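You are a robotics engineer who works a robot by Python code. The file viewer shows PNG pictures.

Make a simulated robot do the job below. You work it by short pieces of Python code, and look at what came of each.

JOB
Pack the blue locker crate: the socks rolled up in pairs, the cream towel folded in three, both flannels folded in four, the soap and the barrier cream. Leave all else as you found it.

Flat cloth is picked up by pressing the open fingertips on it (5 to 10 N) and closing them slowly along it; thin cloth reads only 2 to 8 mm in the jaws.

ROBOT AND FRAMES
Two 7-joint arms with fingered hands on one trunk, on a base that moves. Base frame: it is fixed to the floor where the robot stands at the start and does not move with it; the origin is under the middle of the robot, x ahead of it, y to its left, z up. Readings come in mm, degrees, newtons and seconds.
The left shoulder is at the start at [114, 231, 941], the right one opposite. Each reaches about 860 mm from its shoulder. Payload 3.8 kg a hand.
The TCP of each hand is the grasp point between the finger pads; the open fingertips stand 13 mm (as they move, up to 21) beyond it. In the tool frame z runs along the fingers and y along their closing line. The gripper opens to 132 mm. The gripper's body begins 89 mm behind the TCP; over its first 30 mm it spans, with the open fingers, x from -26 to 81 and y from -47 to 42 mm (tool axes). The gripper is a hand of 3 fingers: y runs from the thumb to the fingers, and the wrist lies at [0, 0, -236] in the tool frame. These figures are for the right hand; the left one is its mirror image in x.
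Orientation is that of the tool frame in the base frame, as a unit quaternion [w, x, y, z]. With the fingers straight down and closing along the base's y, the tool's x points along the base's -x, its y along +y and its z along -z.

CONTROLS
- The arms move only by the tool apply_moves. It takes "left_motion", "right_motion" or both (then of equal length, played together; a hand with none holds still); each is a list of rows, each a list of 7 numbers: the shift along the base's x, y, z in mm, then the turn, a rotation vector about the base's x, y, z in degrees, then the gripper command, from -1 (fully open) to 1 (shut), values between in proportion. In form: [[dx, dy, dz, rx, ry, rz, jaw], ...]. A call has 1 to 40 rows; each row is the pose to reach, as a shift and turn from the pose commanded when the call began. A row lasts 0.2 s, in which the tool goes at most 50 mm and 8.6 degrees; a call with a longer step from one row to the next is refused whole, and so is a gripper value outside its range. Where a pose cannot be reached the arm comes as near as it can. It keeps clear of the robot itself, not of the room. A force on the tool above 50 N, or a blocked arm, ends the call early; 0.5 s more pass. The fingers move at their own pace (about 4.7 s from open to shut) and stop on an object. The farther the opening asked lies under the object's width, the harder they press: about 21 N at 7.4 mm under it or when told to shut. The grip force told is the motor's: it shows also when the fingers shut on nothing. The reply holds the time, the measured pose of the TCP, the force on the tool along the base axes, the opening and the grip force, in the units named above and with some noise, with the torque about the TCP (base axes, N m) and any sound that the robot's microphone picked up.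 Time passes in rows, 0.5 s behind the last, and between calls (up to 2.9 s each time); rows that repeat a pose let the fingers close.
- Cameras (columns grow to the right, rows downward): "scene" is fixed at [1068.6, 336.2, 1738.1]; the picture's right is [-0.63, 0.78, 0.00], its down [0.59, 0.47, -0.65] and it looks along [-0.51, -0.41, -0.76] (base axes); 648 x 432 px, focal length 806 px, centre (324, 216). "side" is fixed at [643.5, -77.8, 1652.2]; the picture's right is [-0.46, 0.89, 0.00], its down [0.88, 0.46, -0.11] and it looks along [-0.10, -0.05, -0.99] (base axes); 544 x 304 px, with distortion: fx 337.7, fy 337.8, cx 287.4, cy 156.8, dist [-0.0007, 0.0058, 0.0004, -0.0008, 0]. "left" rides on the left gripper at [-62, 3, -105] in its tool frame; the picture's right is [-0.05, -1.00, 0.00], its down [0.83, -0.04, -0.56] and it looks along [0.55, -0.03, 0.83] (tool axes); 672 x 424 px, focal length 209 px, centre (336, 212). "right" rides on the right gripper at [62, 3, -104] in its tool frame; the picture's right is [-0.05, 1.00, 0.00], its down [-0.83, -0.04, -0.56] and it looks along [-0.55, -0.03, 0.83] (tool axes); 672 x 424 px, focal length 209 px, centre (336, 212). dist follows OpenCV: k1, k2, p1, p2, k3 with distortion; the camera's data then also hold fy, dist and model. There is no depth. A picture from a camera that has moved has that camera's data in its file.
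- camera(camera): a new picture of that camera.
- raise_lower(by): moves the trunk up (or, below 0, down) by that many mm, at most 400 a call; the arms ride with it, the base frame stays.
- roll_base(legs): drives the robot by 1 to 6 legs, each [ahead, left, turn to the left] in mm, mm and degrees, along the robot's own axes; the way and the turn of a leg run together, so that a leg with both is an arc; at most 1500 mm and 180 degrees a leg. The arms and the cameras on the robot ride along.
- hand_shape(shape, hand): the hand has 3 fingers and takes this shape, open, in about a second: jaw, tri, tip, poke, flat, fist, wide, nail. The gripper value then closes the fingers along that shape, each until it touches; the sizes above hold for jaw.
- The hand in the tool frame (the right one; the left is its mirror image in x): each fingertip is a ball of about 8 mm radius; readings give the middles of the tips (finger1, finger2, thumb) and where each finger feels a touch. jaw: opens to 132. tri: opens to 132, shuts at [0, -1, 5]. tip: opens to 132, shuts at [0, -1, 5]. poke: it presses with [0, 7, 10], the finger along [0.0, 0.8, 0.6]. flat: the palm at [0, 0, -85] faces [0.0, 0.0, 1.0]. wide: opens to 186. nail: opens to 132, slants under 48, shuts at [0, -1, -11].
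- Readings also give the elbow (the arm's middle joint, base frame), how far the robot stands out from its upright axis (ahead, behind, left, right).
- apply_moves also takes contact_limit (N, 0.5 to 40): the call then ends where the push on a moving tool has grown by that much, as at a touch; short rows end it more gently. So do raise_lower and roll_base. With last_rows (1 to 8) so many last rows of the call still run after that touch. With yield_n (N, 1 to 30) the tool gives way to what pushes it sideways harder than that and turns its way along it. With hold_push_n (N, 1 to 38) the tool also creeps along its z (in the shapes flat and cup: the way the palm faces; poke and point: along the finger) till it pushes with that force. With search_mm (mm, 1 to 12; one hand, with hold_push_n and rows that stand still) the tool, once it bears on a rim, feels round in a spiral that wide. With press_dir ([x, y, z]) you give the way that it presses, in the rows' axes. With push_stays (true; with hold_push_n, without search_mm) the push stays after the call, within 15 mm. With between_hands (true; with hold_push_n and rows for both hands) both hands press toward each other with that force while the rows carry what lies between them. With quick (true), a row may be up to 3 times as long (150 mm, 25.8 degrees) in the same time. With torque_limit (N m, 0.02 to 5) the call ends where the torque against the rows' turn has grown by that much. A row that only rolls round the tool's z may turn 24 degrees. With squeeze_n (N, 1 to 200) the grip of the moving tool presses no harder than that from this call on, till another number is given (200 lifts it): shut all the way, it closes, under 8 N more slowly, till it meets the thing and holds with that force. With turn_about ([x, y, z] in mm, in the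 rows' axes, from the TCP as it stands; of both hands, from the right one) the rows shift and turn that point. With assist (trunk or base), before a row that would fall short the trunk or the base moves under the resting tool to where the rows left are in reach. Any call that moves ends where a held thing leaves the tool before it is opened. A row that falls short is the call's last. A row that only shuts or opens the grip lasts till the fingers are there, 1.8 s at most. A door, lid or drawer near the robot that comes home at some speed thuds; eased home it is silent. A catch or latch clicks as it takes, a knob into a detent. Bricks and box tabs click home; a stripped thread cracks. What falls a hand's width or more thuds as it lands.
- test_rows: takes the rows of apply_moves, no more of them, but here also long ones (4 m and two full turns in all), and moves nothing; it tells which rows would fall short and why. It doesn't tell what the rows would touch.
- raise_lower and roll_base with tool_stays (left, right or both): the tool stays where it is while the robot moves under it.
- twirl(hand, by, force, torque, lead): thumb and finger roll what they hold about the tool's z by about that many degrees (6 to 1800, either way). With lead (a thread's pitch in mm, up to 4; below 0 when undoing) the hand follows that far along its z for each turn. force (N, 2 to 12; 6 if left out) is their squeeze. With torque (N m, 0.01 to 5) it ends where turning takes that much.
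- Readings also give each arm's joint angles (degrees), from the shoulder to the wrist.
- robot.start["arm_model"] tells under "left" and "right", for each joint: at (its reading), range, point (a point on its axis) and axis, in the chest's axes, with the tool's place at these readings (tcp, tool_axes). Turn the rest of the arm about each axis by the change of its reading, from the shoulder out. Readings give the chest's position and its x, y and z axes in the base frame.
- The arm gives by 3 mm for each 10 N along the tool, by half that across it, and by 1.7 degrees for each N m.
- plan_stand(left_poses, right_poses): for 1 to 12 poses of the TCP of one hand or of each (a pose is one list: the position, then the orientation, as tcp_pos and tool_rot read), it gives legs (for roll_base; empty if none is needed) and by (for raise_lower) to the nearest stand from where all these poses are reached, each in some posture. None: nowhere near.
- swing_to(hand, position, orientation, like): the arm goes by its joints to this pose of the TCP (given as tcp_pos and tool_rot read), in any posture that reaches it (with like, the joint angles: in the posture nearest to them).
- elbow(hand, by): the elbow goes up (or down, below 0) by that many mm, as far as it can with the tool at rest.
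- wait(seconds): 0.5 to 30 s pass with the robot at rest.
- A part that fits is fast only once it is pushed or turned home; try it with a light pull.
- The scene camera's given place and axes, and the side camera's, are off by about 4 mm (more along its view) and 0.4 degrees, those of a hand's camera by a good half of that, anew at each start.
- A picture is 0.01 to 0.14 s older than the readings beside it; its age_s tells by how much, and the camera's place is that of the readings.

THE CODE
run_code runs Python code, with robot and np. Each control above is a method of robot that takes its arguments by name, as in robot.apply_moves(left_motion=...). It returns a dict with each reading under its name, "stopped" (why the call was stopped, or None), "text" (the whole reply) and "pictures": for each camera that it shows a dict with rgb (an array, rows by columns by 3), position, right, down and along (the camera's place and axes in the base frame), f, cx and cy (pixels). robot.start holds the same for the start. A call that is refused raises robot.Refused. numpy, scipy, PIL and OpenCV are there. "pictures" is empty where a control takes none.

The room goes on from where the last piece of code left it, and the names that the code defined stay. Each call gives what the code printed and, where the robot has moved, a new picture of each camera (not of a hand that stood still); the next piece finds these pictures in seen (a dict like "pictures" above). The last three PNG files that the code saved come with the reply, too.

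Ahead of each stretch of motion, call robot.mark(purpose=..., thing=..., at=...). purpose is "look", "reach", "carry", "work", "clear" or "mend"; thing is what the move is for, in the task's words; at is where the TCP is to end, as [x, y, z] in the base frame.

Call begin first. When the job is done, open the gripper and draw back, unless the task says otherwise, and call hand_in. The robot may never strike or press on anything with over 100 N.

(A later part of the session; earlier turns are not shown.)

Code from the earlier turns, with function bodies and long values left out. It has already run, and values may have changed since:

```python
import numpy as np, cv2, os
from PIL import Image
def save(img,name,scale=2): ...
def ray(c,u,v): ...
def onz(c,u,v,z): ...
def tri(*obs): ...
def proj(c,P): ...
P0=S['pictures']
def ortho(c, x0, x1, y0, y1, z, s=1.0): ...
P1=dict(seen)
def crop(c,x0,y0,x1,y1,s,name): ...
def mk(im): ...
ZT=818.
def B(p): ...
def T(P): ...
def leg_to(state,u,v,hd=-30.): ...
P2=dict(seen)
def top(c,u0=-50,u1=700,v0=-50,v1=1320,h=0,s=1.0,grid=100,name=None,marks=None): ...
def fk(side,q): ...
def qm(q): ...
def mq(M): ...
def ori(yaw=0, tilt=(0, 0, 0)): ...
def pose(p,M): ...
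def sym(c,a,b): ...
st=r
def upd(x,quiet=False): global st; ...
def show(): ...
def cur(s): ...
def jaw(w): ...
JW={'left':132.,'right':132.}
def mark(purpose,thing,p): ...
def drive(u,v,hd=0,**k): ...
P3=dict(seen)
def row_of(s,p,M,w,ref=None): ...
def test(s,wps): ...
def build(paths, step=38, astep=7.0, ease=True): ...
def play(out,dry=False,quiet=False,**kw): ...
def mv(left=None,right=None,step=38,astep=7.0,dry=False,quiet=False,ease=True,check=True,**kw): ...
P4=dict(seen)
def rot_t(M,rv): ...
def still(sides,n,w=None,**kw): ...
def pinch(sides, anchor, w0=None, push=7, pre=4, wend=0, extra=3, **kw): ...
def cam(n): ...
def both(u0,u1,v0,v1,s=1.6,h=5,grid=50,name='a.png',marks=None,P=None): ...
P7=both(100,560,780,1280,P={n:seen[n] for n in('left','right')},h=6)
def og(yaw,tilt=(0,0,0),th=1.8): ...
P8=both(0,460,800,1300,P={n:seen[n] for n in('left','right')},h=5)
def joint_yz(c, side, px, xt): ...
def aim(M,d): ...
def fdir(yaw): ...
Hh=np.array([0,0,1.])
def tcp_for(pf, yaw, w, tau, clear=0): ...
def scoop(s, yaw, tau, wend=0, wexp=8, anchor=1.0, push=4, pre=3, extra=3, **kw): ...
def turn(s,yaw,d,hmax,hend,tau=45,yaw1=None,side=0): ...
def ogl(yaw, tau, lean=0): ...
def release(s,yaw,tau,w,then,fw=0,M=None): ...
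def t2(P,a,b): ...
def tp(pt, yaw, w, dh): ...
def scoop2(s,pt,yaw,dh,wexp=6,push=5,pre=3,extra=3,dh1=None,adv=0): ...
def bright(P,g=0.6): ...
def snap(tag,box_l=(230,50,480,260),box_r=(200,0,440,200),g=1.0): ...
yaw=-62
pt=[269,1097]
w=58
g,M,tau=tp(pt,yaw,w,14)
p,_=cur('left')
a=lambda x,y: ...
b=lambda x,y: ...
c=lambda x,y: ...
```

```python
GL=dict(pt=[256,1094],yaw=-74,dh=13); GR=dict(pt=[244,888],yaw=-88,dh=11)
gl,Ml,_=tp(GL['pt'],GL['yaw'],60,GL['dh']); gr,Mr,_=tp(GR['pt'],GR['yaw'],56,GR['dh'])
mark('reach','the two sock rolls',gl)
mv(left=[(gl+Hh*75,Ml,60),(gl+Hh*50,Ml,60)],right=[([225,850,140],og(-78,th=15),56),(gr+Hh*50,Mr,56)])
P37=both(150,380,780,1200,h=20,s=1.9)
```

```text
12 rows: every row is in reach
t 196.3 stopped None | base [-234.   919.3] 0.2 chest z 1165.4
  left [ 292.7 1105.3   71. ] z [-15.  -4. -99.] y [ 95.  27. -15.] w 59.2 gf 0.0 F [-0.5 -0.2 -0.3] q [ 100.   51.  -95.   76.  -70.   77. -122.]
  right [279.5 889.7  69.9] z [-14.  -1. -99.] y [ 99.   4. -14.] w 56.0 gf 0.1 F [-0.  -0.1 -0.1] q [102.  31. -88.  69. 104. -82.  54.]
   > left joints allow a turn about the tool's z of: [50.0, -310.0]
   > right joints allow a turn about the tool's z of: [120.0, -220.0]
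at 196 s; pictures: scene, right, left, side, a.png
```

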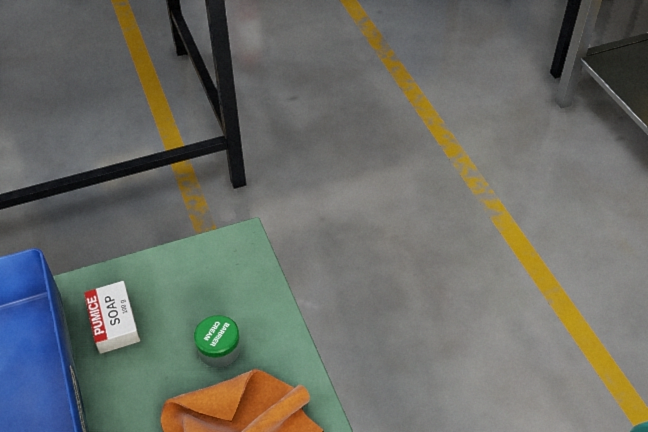

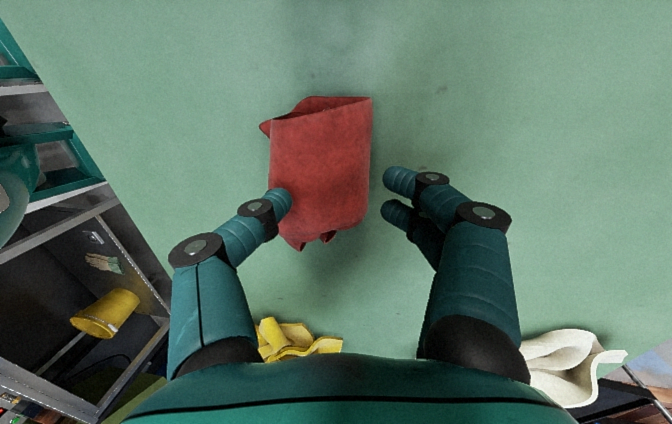

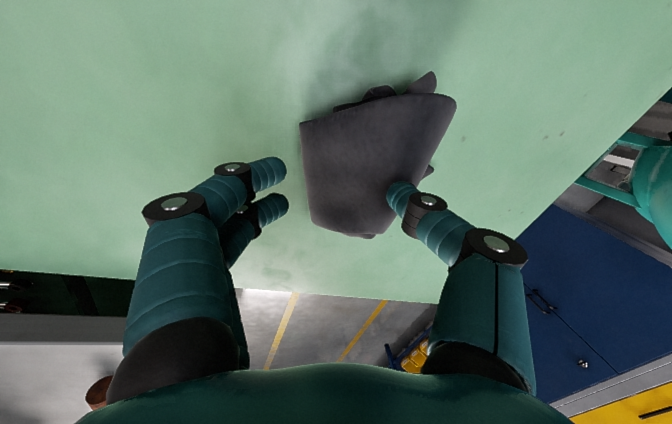

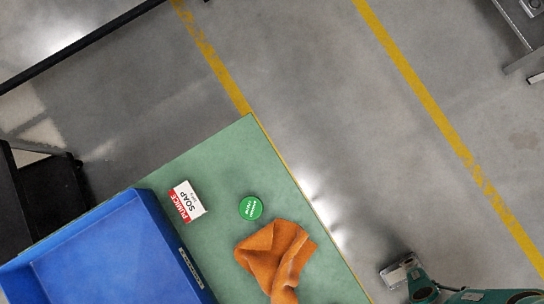

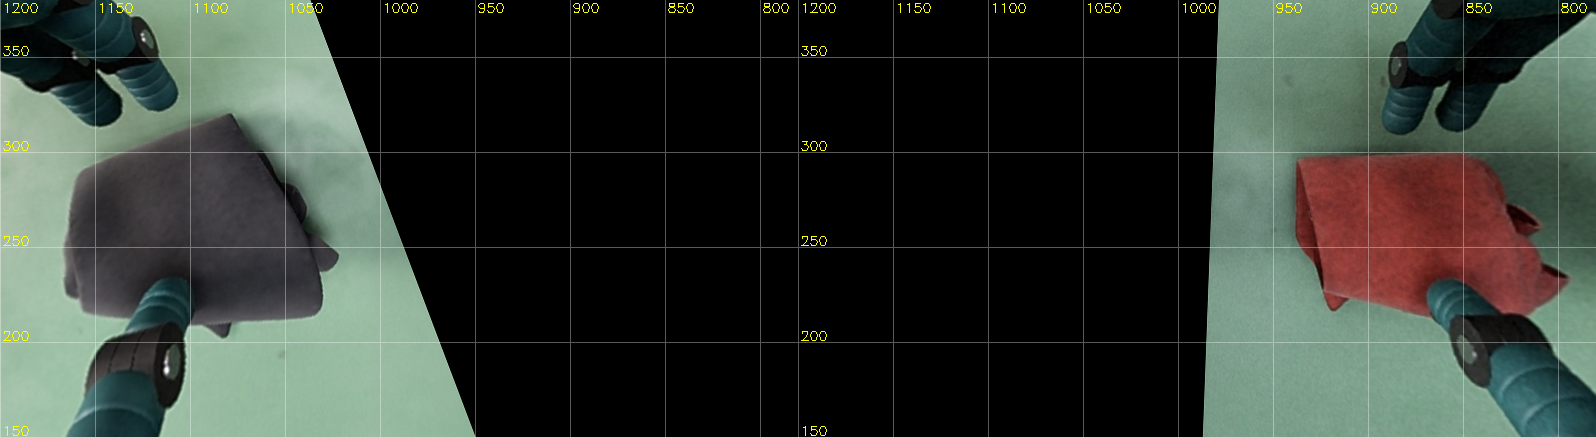

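```python
def scoopN(G,push=5,pre=3,extra=4,wexp=12):
    n=max(int(np.ceil((JW[s]-g.get('wexp',wexp))/5.6)) for s,g in G.items()); R_={}
    for s,g in G.items():
        w=JW[s]; we=g.get('wexp',wexp); p0,M0,_=tp(g['pt'],g['yaw'],w,g['dh']); rows=[[0,0,0,0,0,0,jaw(w)]]*pre
        for i in range(1,n+extra+1):
            wi=max(w-5.6*i,we); k=(w-wi)/(w-we)
            p,M,_=tp(np.array([*g['pt'],0])+fdir(g['yaw'])*g.get('adv',0)*k,g['yaw'],wi,g['dh']); rows.append(row_of(s,p,M,0,ref=(p0,M0)))
        R_[s+'_motion']=rows; JW[s]=0
    x=upd(robot.apply_moves(**R_,hold_push_n=push,press_dir=[0,0,-1]))
    for s in G: print(st[s+'_fingertips'])
GL=dict(pt=[252,1094],yaw=-74,dh=12,adv=3); GR=dict(pt=[240,882],yaw=-88,dh=11,adv=3)
gl,Ml,_=tp(GL['pt'],GL['yaw'],62,GL['dh']); gr,Mr,_=tp(GR['pt'],GR['yaw'],58,GR['dh'])
mv(left=[(gl+Hh*6,Ml,62)],right=[(gr+Hh*6,Mr,58)],step=14,quiet=True)
scoopN({'left':GL,'right':GR})
pl,_=cur('left');pr,_=cur('right')
mark('carry','the two sock rolls',[290,1110,190])
mv(left=[(pl+[3,0,50],og(-78,th=-10)),([290,1110,190],og(-84,th=22))],right=[(pr+[3,0,50],og(-88,th=-10)),([290,850,190],og(-90,th=22))],step=25)
```

```text
5 rows: every row is in reach
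t 201.5 stopped None | base [-233.9  919.3] 0.2 chest z 1165.1
  left [ 264.2 1097.1   29.6] z [-37. -11. -92.] y [ 88.  26. -39.] w 9.3 gf 3.6 F [0.5 0.2 3.2] q [  94.   44.  -94.   64.  -61.   84. -131.]
  right [253. 882.  27.] z [-35.  -1. -94.] y [ 94.   3. -35.] w 17.1 gf 20.7 F [0.4 0.1 3.2] q [ 96.  26. -88.  57. 110. -88.  47.]
   > left joints allow a turn about the tool's z of: [40.0, -320.0]
   > right joints allow a turn about the tool's z of: [130.0, -220.0]
[[-12.1, 4.6, 6.8], [12.0, 5.7, 6.7], [0.1, -26.8, 4.8]]
[[12.0, 4.5, 6.7], [-11.4, 4.9, 5.9], [0.2, -31.8, 5.4]]
8 rows: every row is in reach
t 203.8 stopped None | base [-233.9  919.3] 0.2 chest z 1165.6
  left [ 289.2 1109.5  188.6] z [ 37.   4. -93.] y [92. 10. 37.] w 8.4 gf 20.7 F [-0.6 -0.2 -0.6] q [ 115.   67.  -95.  111.  -96.   69. -104.]
  right [289.2 850.2 189.2] z [ 37.  -0. -93.] y [93.  0. 37.] w 13.9 gf 21.4 F [0.1 0.  0.1] q [113.  51. -88. 105.  83. -74.  80.]
   > left joints allow a turn about the tool's z of: [60.0, -270.0]
   > right joints allow a turn about the tool's z of: [90.0, -250.0]
at 204 s; pictures: scene, right, left, side
```

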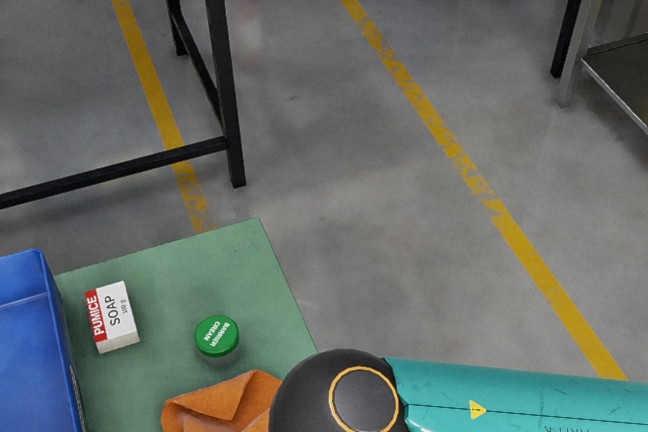

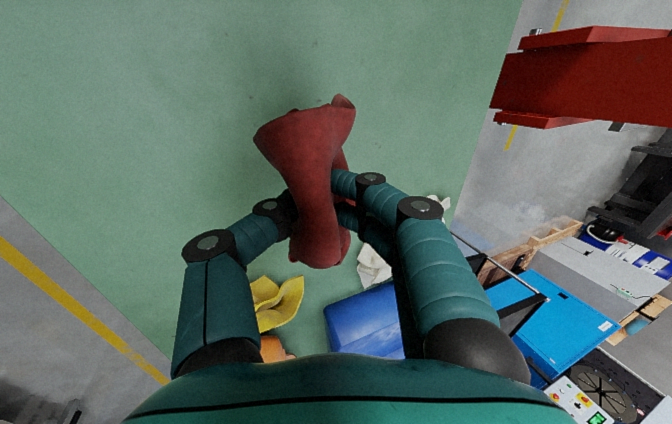

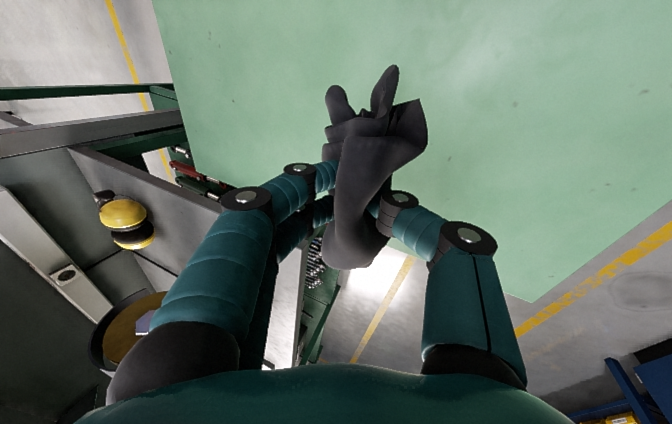

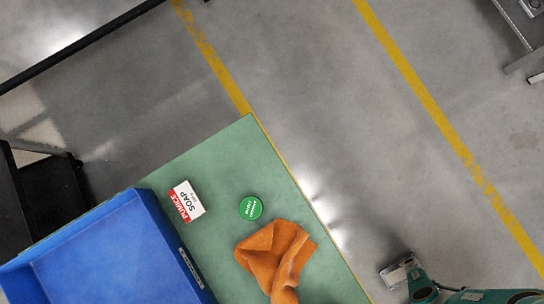

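```python
mark('carry','the two sock rolls to the crate',[400,378,225])
mv(left=[([310,1058,225],og(-88,th=30))],right=[([310,783,225],og(-90,th=30))],step=25,quiet=True)
drive(-142,240,0)
```

```text
5 rows: every row is in reach
t 215.9 stopped stopped in leg 1: the robot was blocked (the scanner: something stands in the base's way); the commanded pose is now the measured one | base [-146.2  283.8] 0.3 chest z 1164.5
  left [396.6 418.6 224.8] z [ 50.   2. -86.] y [86.  3. 50.] w 8.1 gf 21.0 F [-0.6 -0.1 -0.8] q [ 118.   62.  -93.  111. -102.   70. -100.]
  right [395.6 142.8 224.3] z [ 50.   0. -87.] y [87. -0. 50.] w 13.6 gf 21.2 F [ 0.1 -0.2 -0.1] q [114.  63. -89. 111.  78. -72.  77.]
   > stops so far: 1
   > stopped in leg 1: the robot was blocked (the scanner: something stands in the base's way); the commanded pose is now the measured one
at 216 s; pictures: scene, right, left, side
```

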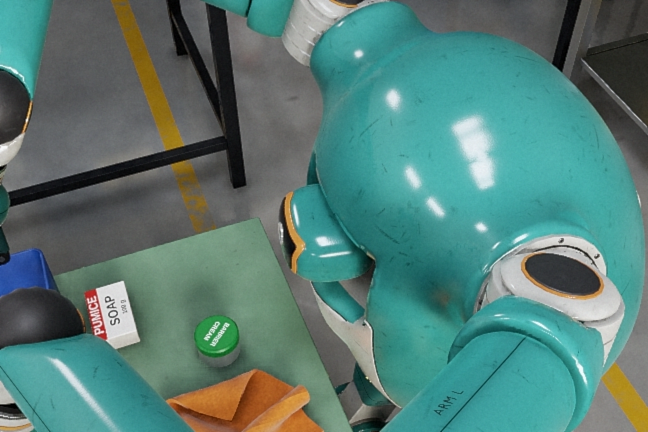

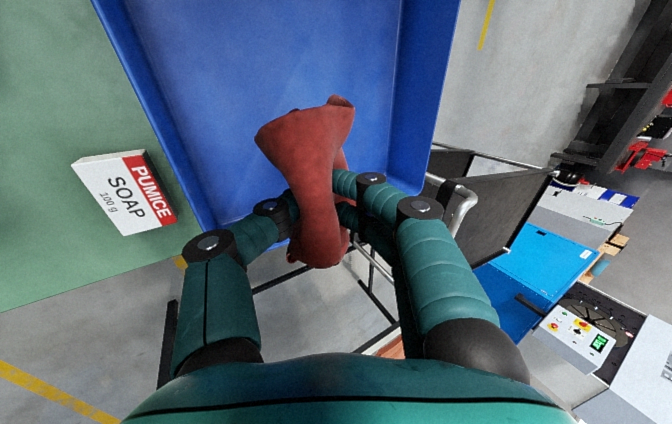

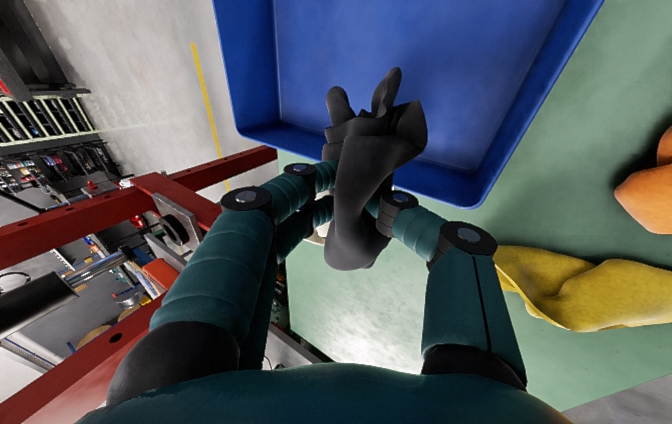

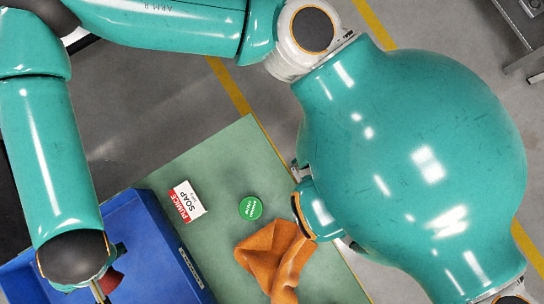

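```python
P38=dict(seen)
both(250,700,-30,500,h=5,s=1.5,P={n:P38[n] for n in('left','right')},name='a.png')
both(250,700,-30,500,h=95,s=1.5,P={n:P38[n] for n in('left','right')},name='b.png')
top(P0['side'],0,700,-30,600,h=5,s=1.3,grid=50,name='c.png');
```

```text
at 216 s; pictures: a.png, b.png, c.png
```

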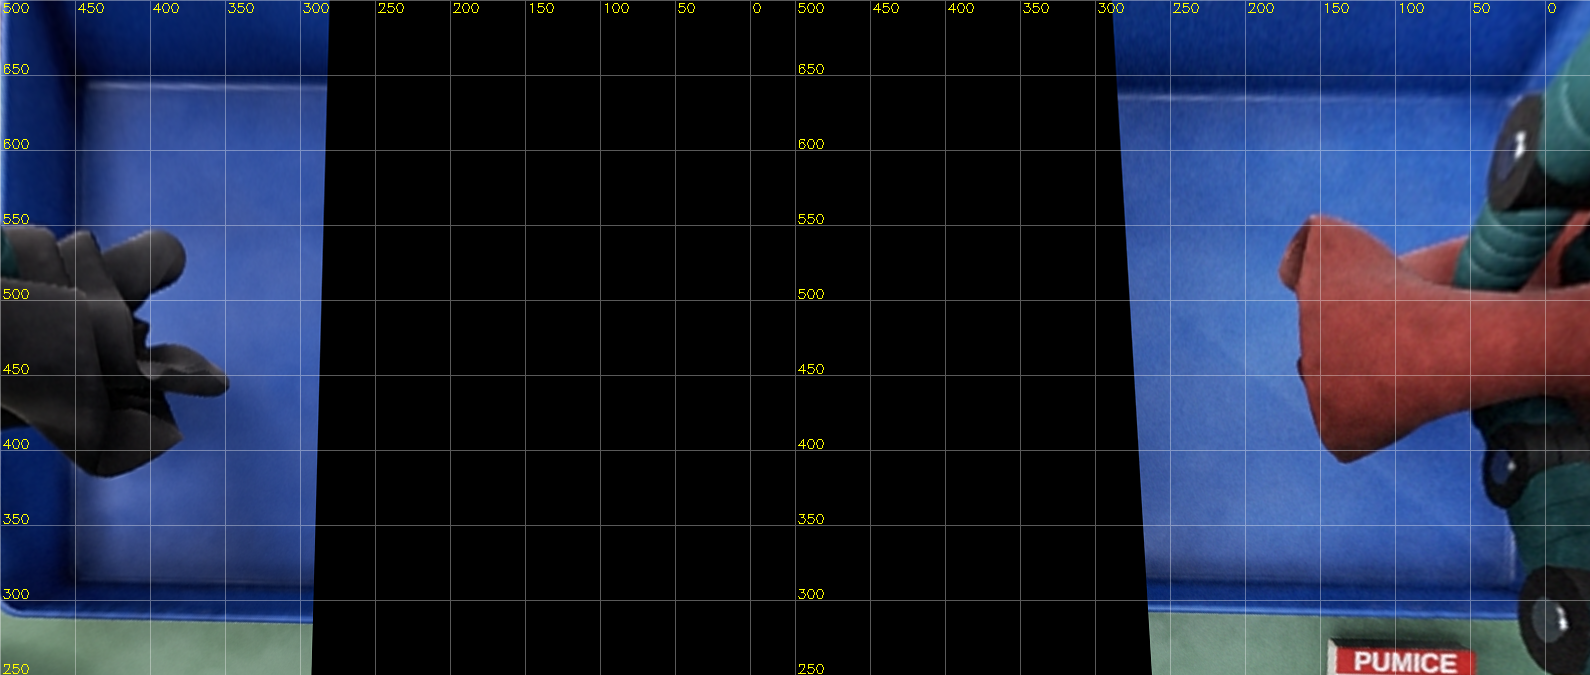

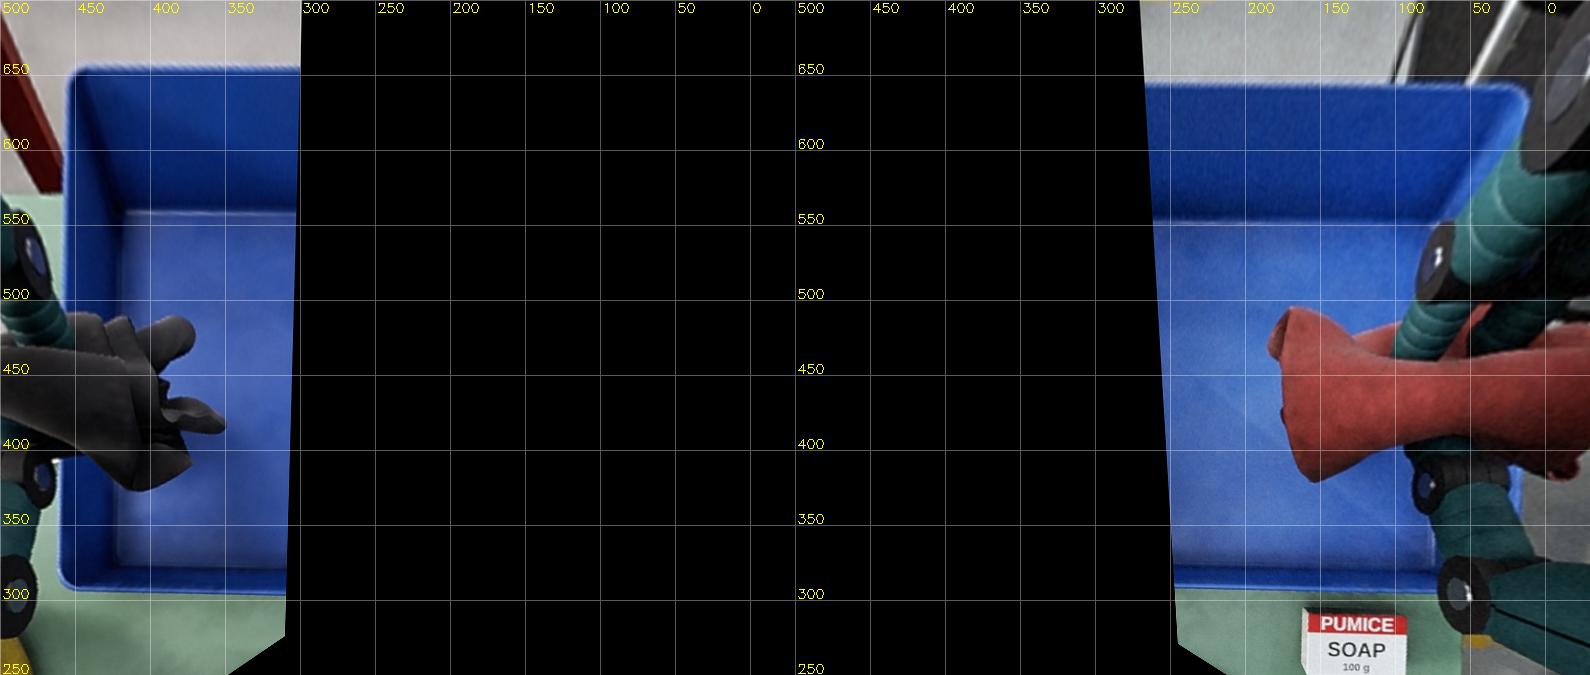

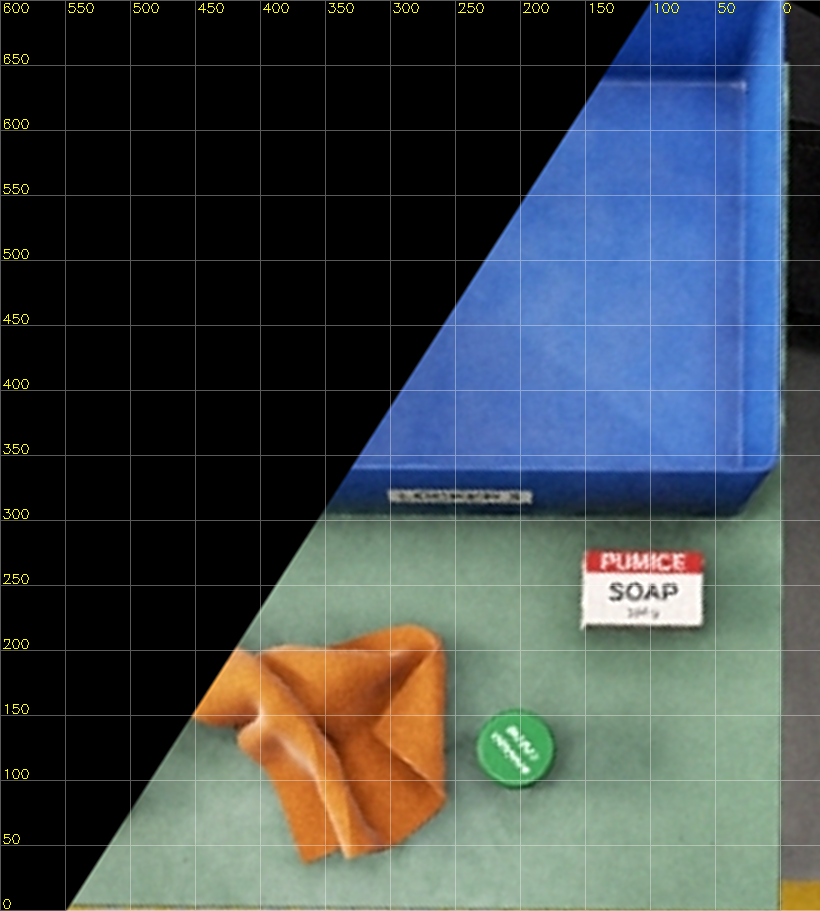

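```python
mark('carry','the two sock rolls into the crate',[580,374,49])
prof=[(470,150,33),(545,84,36),(606,66,40),(580,49,47)]
L=[([u,374,h],og(-88,th=t),0,30 if i<2 else 16) for i,(u,h,t) in enumerate(prof)]; R_=[([u,104,h],og(-90,th=t),0,30 if i<2 else 16) for i,(u,h,t) in enumerate(prof)]
mv(left=L,right=R_)
P39=snap('b.png',box_l=(200,20,500,290),box_r=(200,20,500,290),g=0.7)
```

```text
15 rows: every row is in reach
t 219.4 stopped None | base [-146.2  283.8] 0.3 chest z 1165.0
  left [579.8 374.   49.4] z [ 73.   3. -68.] y [68.  2. 74.] w 8.1 gf 20.7 F [-0.3 -0.6  1.4] q [  97.   32. -101.   66. -134.   46.  -93.]
  right [579.6 103.7  49.9] z [ 73.  -0. -68.] y [68.  0. 73.] w 13.3 gf 21.1 F [ 0.3 -0.2  1.2] q [ 91.  45. -94.  73.  43. -42.  79.]
   > left joints allow a turn about the tool's z of: [100.0, -300.0]
   > right joints allow a turn about the tool's z of: [200.0, -290.0]
   > stops so far: 1
at 220 s; pictures: scene, right, left, side, b.png
```

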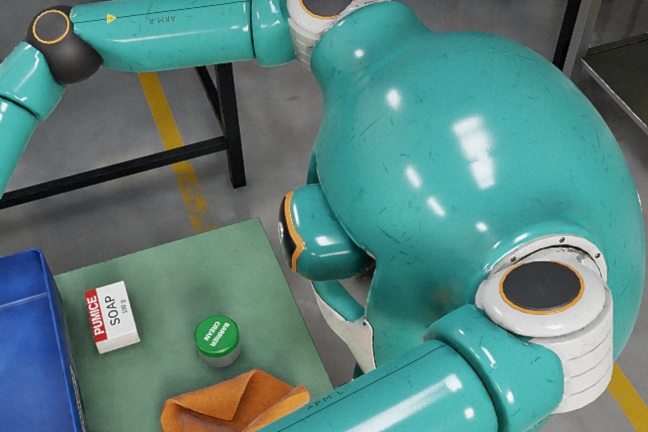

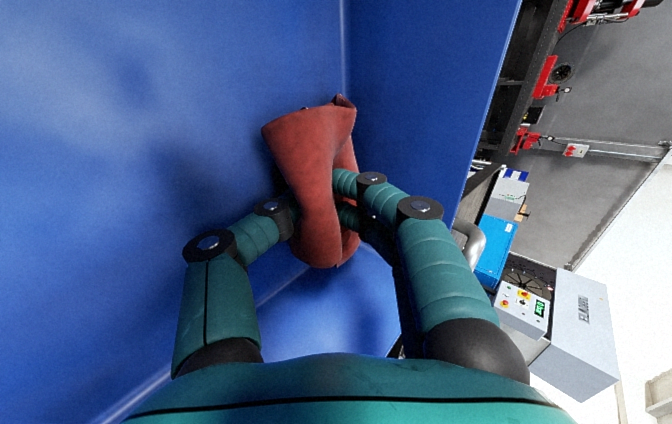

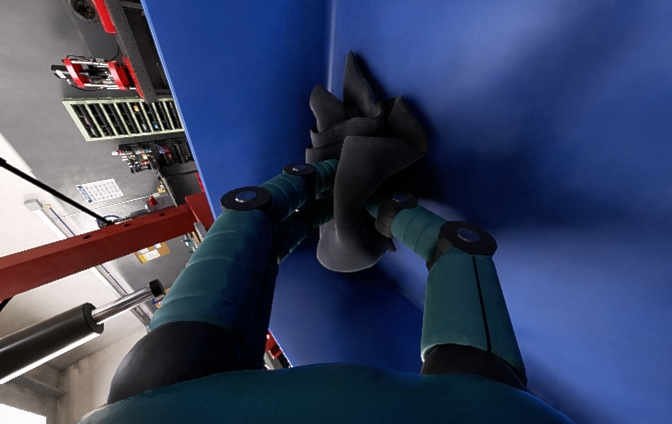

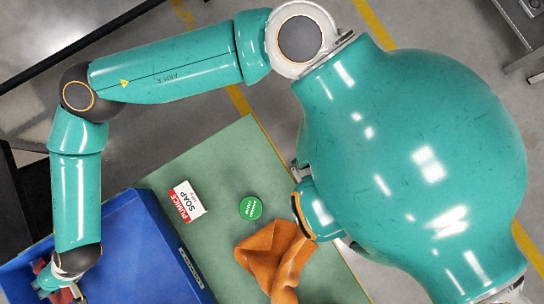

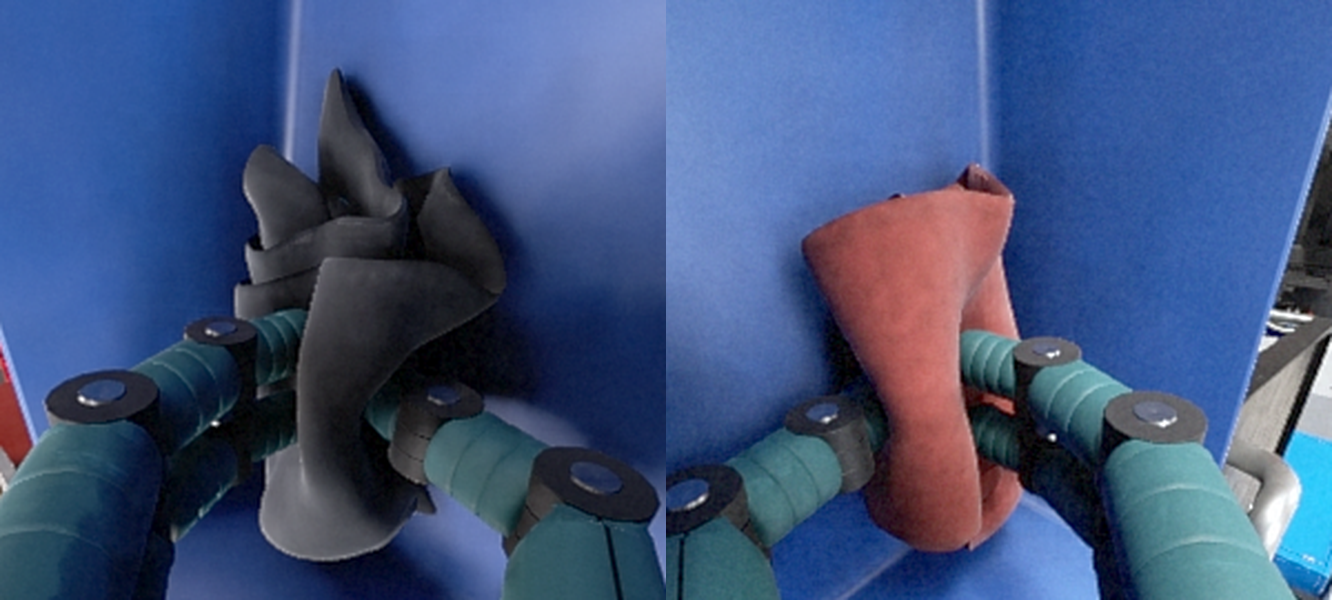

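```python
mark('clear','the two sock rolls',[500,374,175])
pl,_=cur('left');pr,_=cur('right'); d=np.array([-22,0,19.])
mv(left=[(pl+d,None,56,2.9),(pl+[-62,0,75],og(-88,th=36),56,25),([490,385,185],og(-80,th=22),56,30)],right=[(pr+d,None,58,2.9),(pr+[-62,0,75],og(-90,th=36),58,25),([490,125,185],og(-90,th=22),58,30)],ease=False)
P40=both(400,700,-30,500,h=25,s=1.8)
```

```text
16 rows: every row is in reach
t 224.3 stopped None | base [-146.2  283.8] 0.3 chest z 1165.0
  left [489.7 385.3 183.8] z [ 36.   6. -93.] y [92. 16. 37.] w 56.8 gf 0.1 F [-0.6  0.1 -0.7] q [ 113.   42.  -93.   74.  -91.   71. -113.]
  right [489.8 125.5 183.6] z [ 37.  -0. -93.] y [93.  0. 37.] w 58.6 gf 0.0 F [-0.  -0.1  0.2] q [109.  52. -90.  80.  88. -68.  53.]
   > left joints allow a turn about the tool's z of: [60.0, -280.0]
   > right joints allow a turn about the tool's z of: [120.0, -220.0]
   > stops so far: 1
at 224 s; pictures: scene, right, left, side, a.png
```

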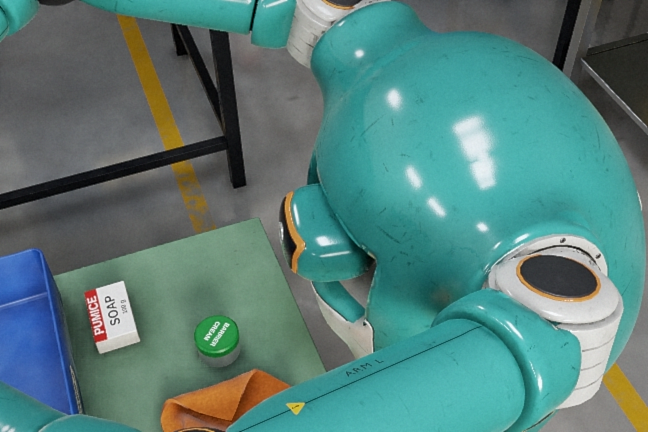

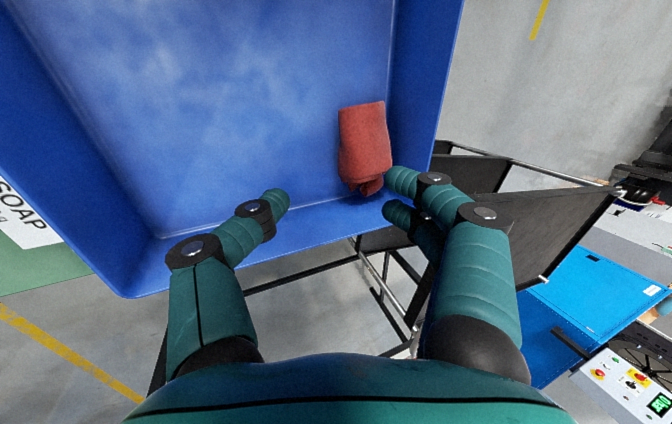

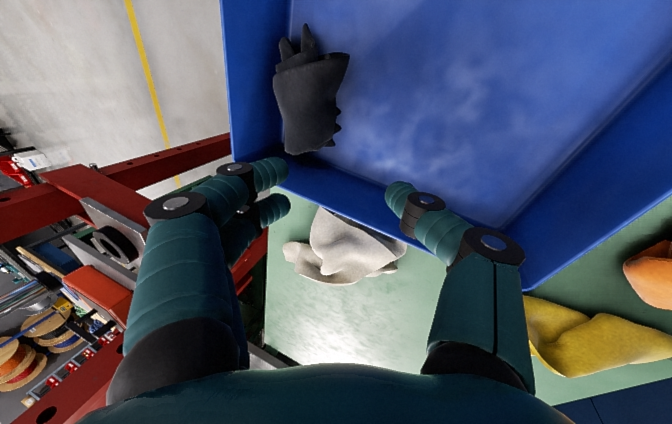

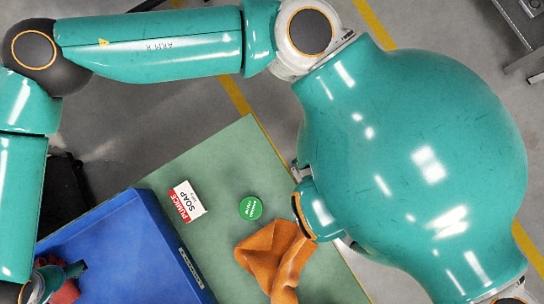

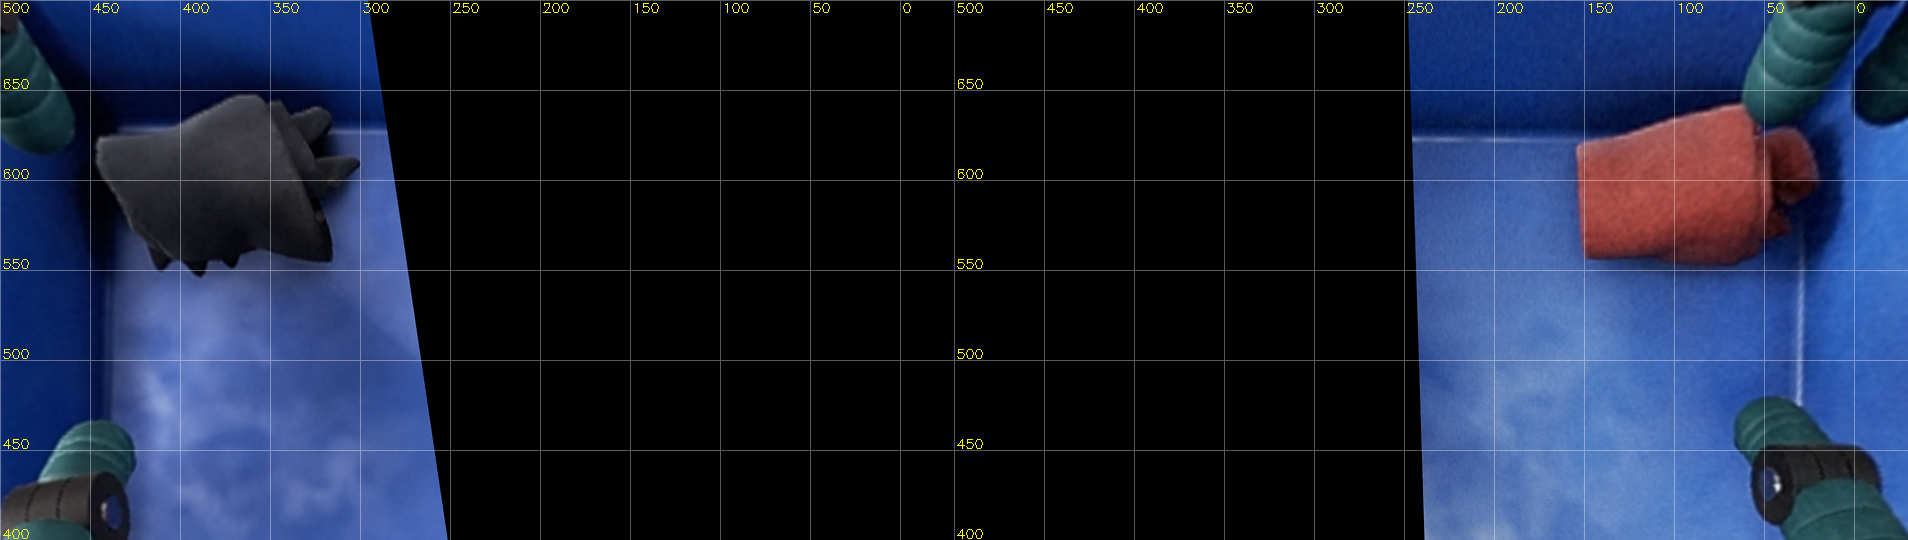

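```python
mark('reach','the cream towel',[480,590,184])
drive(-160,745,0)
```

```text
t 229.0 stopped None | base [-161.7  747.9] 0.0 chest z 1165.1
  left [476.7 849.2 185.1] z [ 36.   7. -93.] y [92. 16. 37.] w 56.8 gf 0.1 F [-0.7 -0.  -0.4] q [ 113.   42.  -93.   74.  -91.   71. -113.]
  right [477.2 589.8 184.4] z [ 37.  -0. -93.] y [93.  0. 37.] w 58.6 gf 0.0 F [-0.1  0.   0.4] q [109.  52. -90.  80.  88. -68.  53.]
   > stops so far: 1
at 229 s; pictures: scene, right, left, side
```

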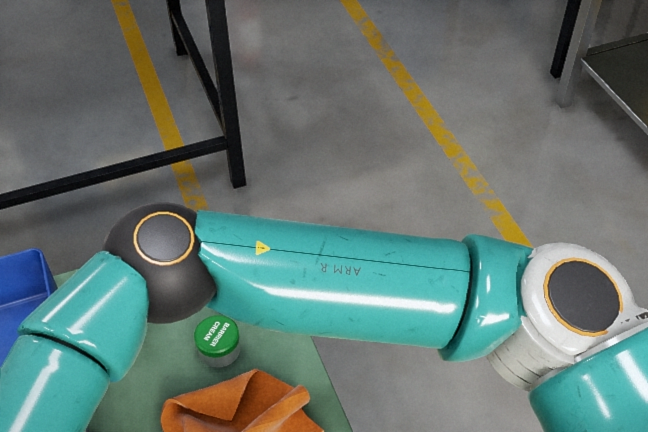

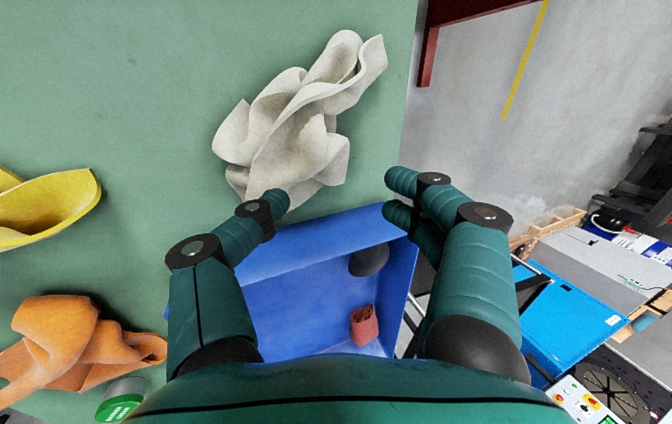

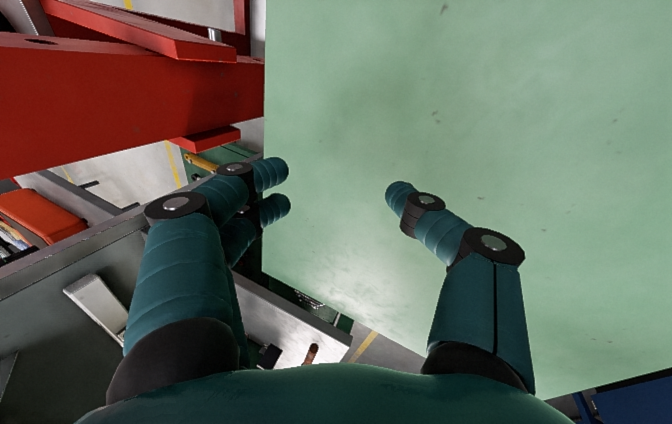

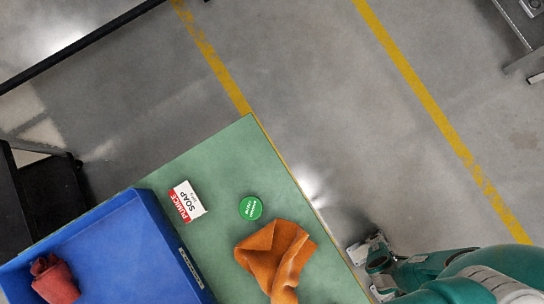

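```python
P41=dict(seen)
def avg(n,k=4):
    cs=[cam(n) for _ in range(k)]; c=dict(cs[0]); c['rgb']=np.mean([x['rgb'] for x in cs],0).astype('u1'); return c
c41=avg('right')
def tops(cs,u0,u1,v0,v1,s,h,name,cols=3,grid=50,marks=None):
    ims=[top(c,u0,u1,v0,v1,s=s,h=h,grid=grid,marks=marks) for c in cs]
    while len(ims)%cols: ims.append(ims[0]*0)
    Image.fromarray(np.vstack([np.hstack(ims[i:i+cols]) for i in range(0,len(ims),cols)])).save(name)
tops([c41],370,660,440,730,4,20,'a.png',1)
tops([P2['right'],P3['right'],P3['left'],P40['left'],P4['right'],P8['right']],370,660,440,730,2,20,'b.png',3,grid=0)
```

```text
at 229 s; pictures: a.png, b.png
```

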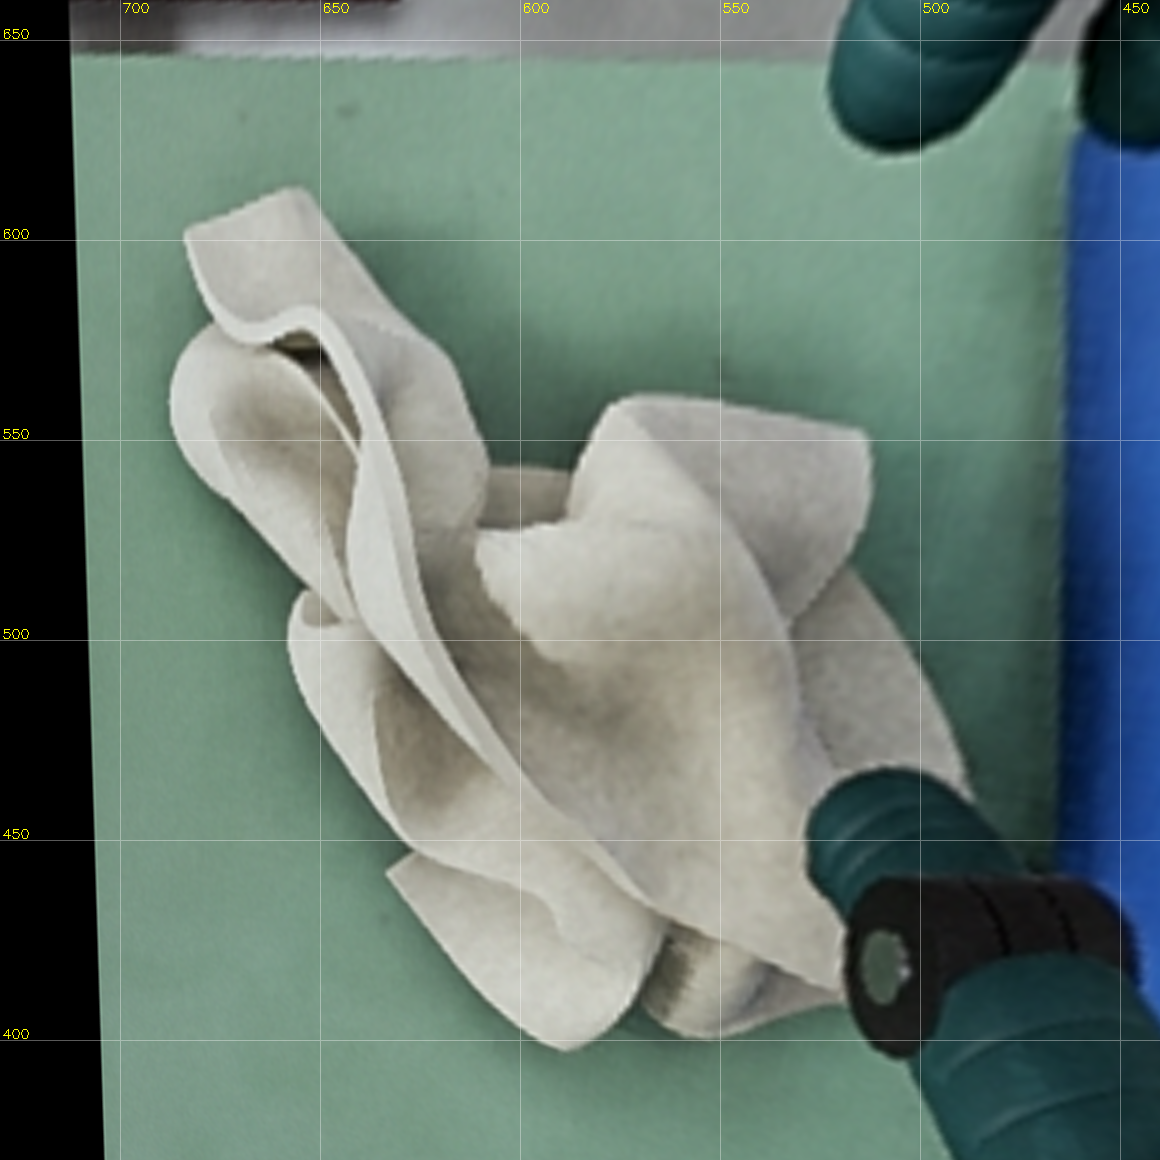

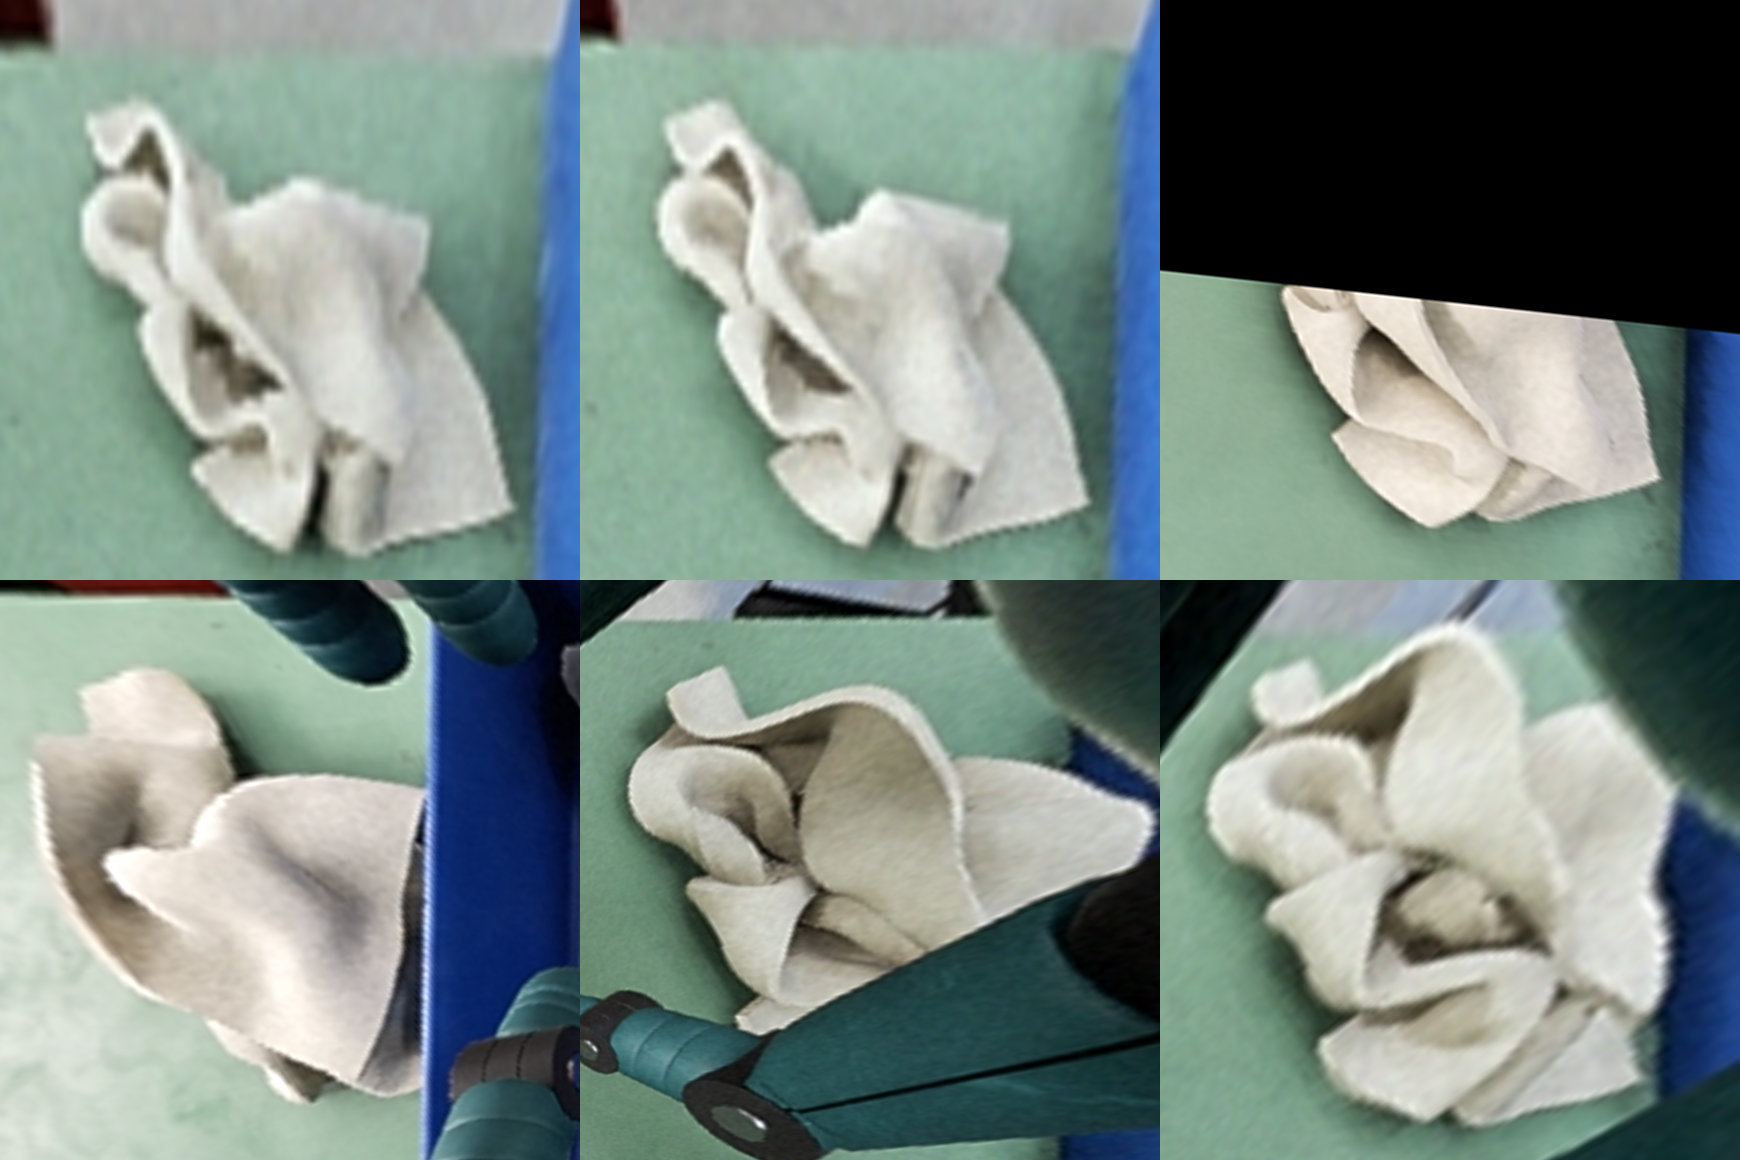

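```python
def cropw(c,p,half,size=640,g=1.0):
    # crop around table point p, about 'half' mm each way
    uv=proj(c,B(p))[0]; d=(B(p)-c['position'])@c['along']; r_=half*c['f']/d
    M=np.array([[size/(2*r_),0,size/2-uv[0]*size/(2*r_)],[0,size/(2*r_),size/2-uv[1]*size/(2*r_)]])
    im=cv2.warpAffine(c['rgb'],M,(size,size),flags=cv2.INTER_CUBIC)
    im=(255*(im/255.)**g).astype('u1').copy()
    stp=5 if r_<25 else 10 if r_<70 else 20
    for x in range(int((uv[0]-r_)//stp+1)*stp,int(uv[0]+r_),stp):
        X=int(M[0,0]*x+M[0,2]); cv2.line(im,(X,0),(X,6),(255,255,0),1); cv2.putText(im,str(x),(X-12,18),0,0.38,(255,255,0),1)
    for y in range(int((uv[1]-r_)//stp+1)*stp,int(uv[1]+r_),stp):
        Y=int(M[1,1]*y+M[1,2]); cv2.line(im,(0,Y),(6,Y),(255,255,0),1); cv2.putText(im,str(y),(8,Y+4),0,0.38,(255,255,0),1)
    return im
def sheet(ims,name,cols=3):
    ims=list(ims)
    while len(ims)%cols: ims.append(ims[0]*0)
    Image.fromarray(np.vstack([np.hstack(ims[i:i+cols]) for i in range(0,len(ims),cols)])).save(name)
sheet([cropw(c,[480,570,25],130,g=1.5) for c in (c41,P3['left'],P3['right'],P40['left'],P7['right'],P37['right'])],'a.png')
```

```text
at 229 s; pictures: a.png
```

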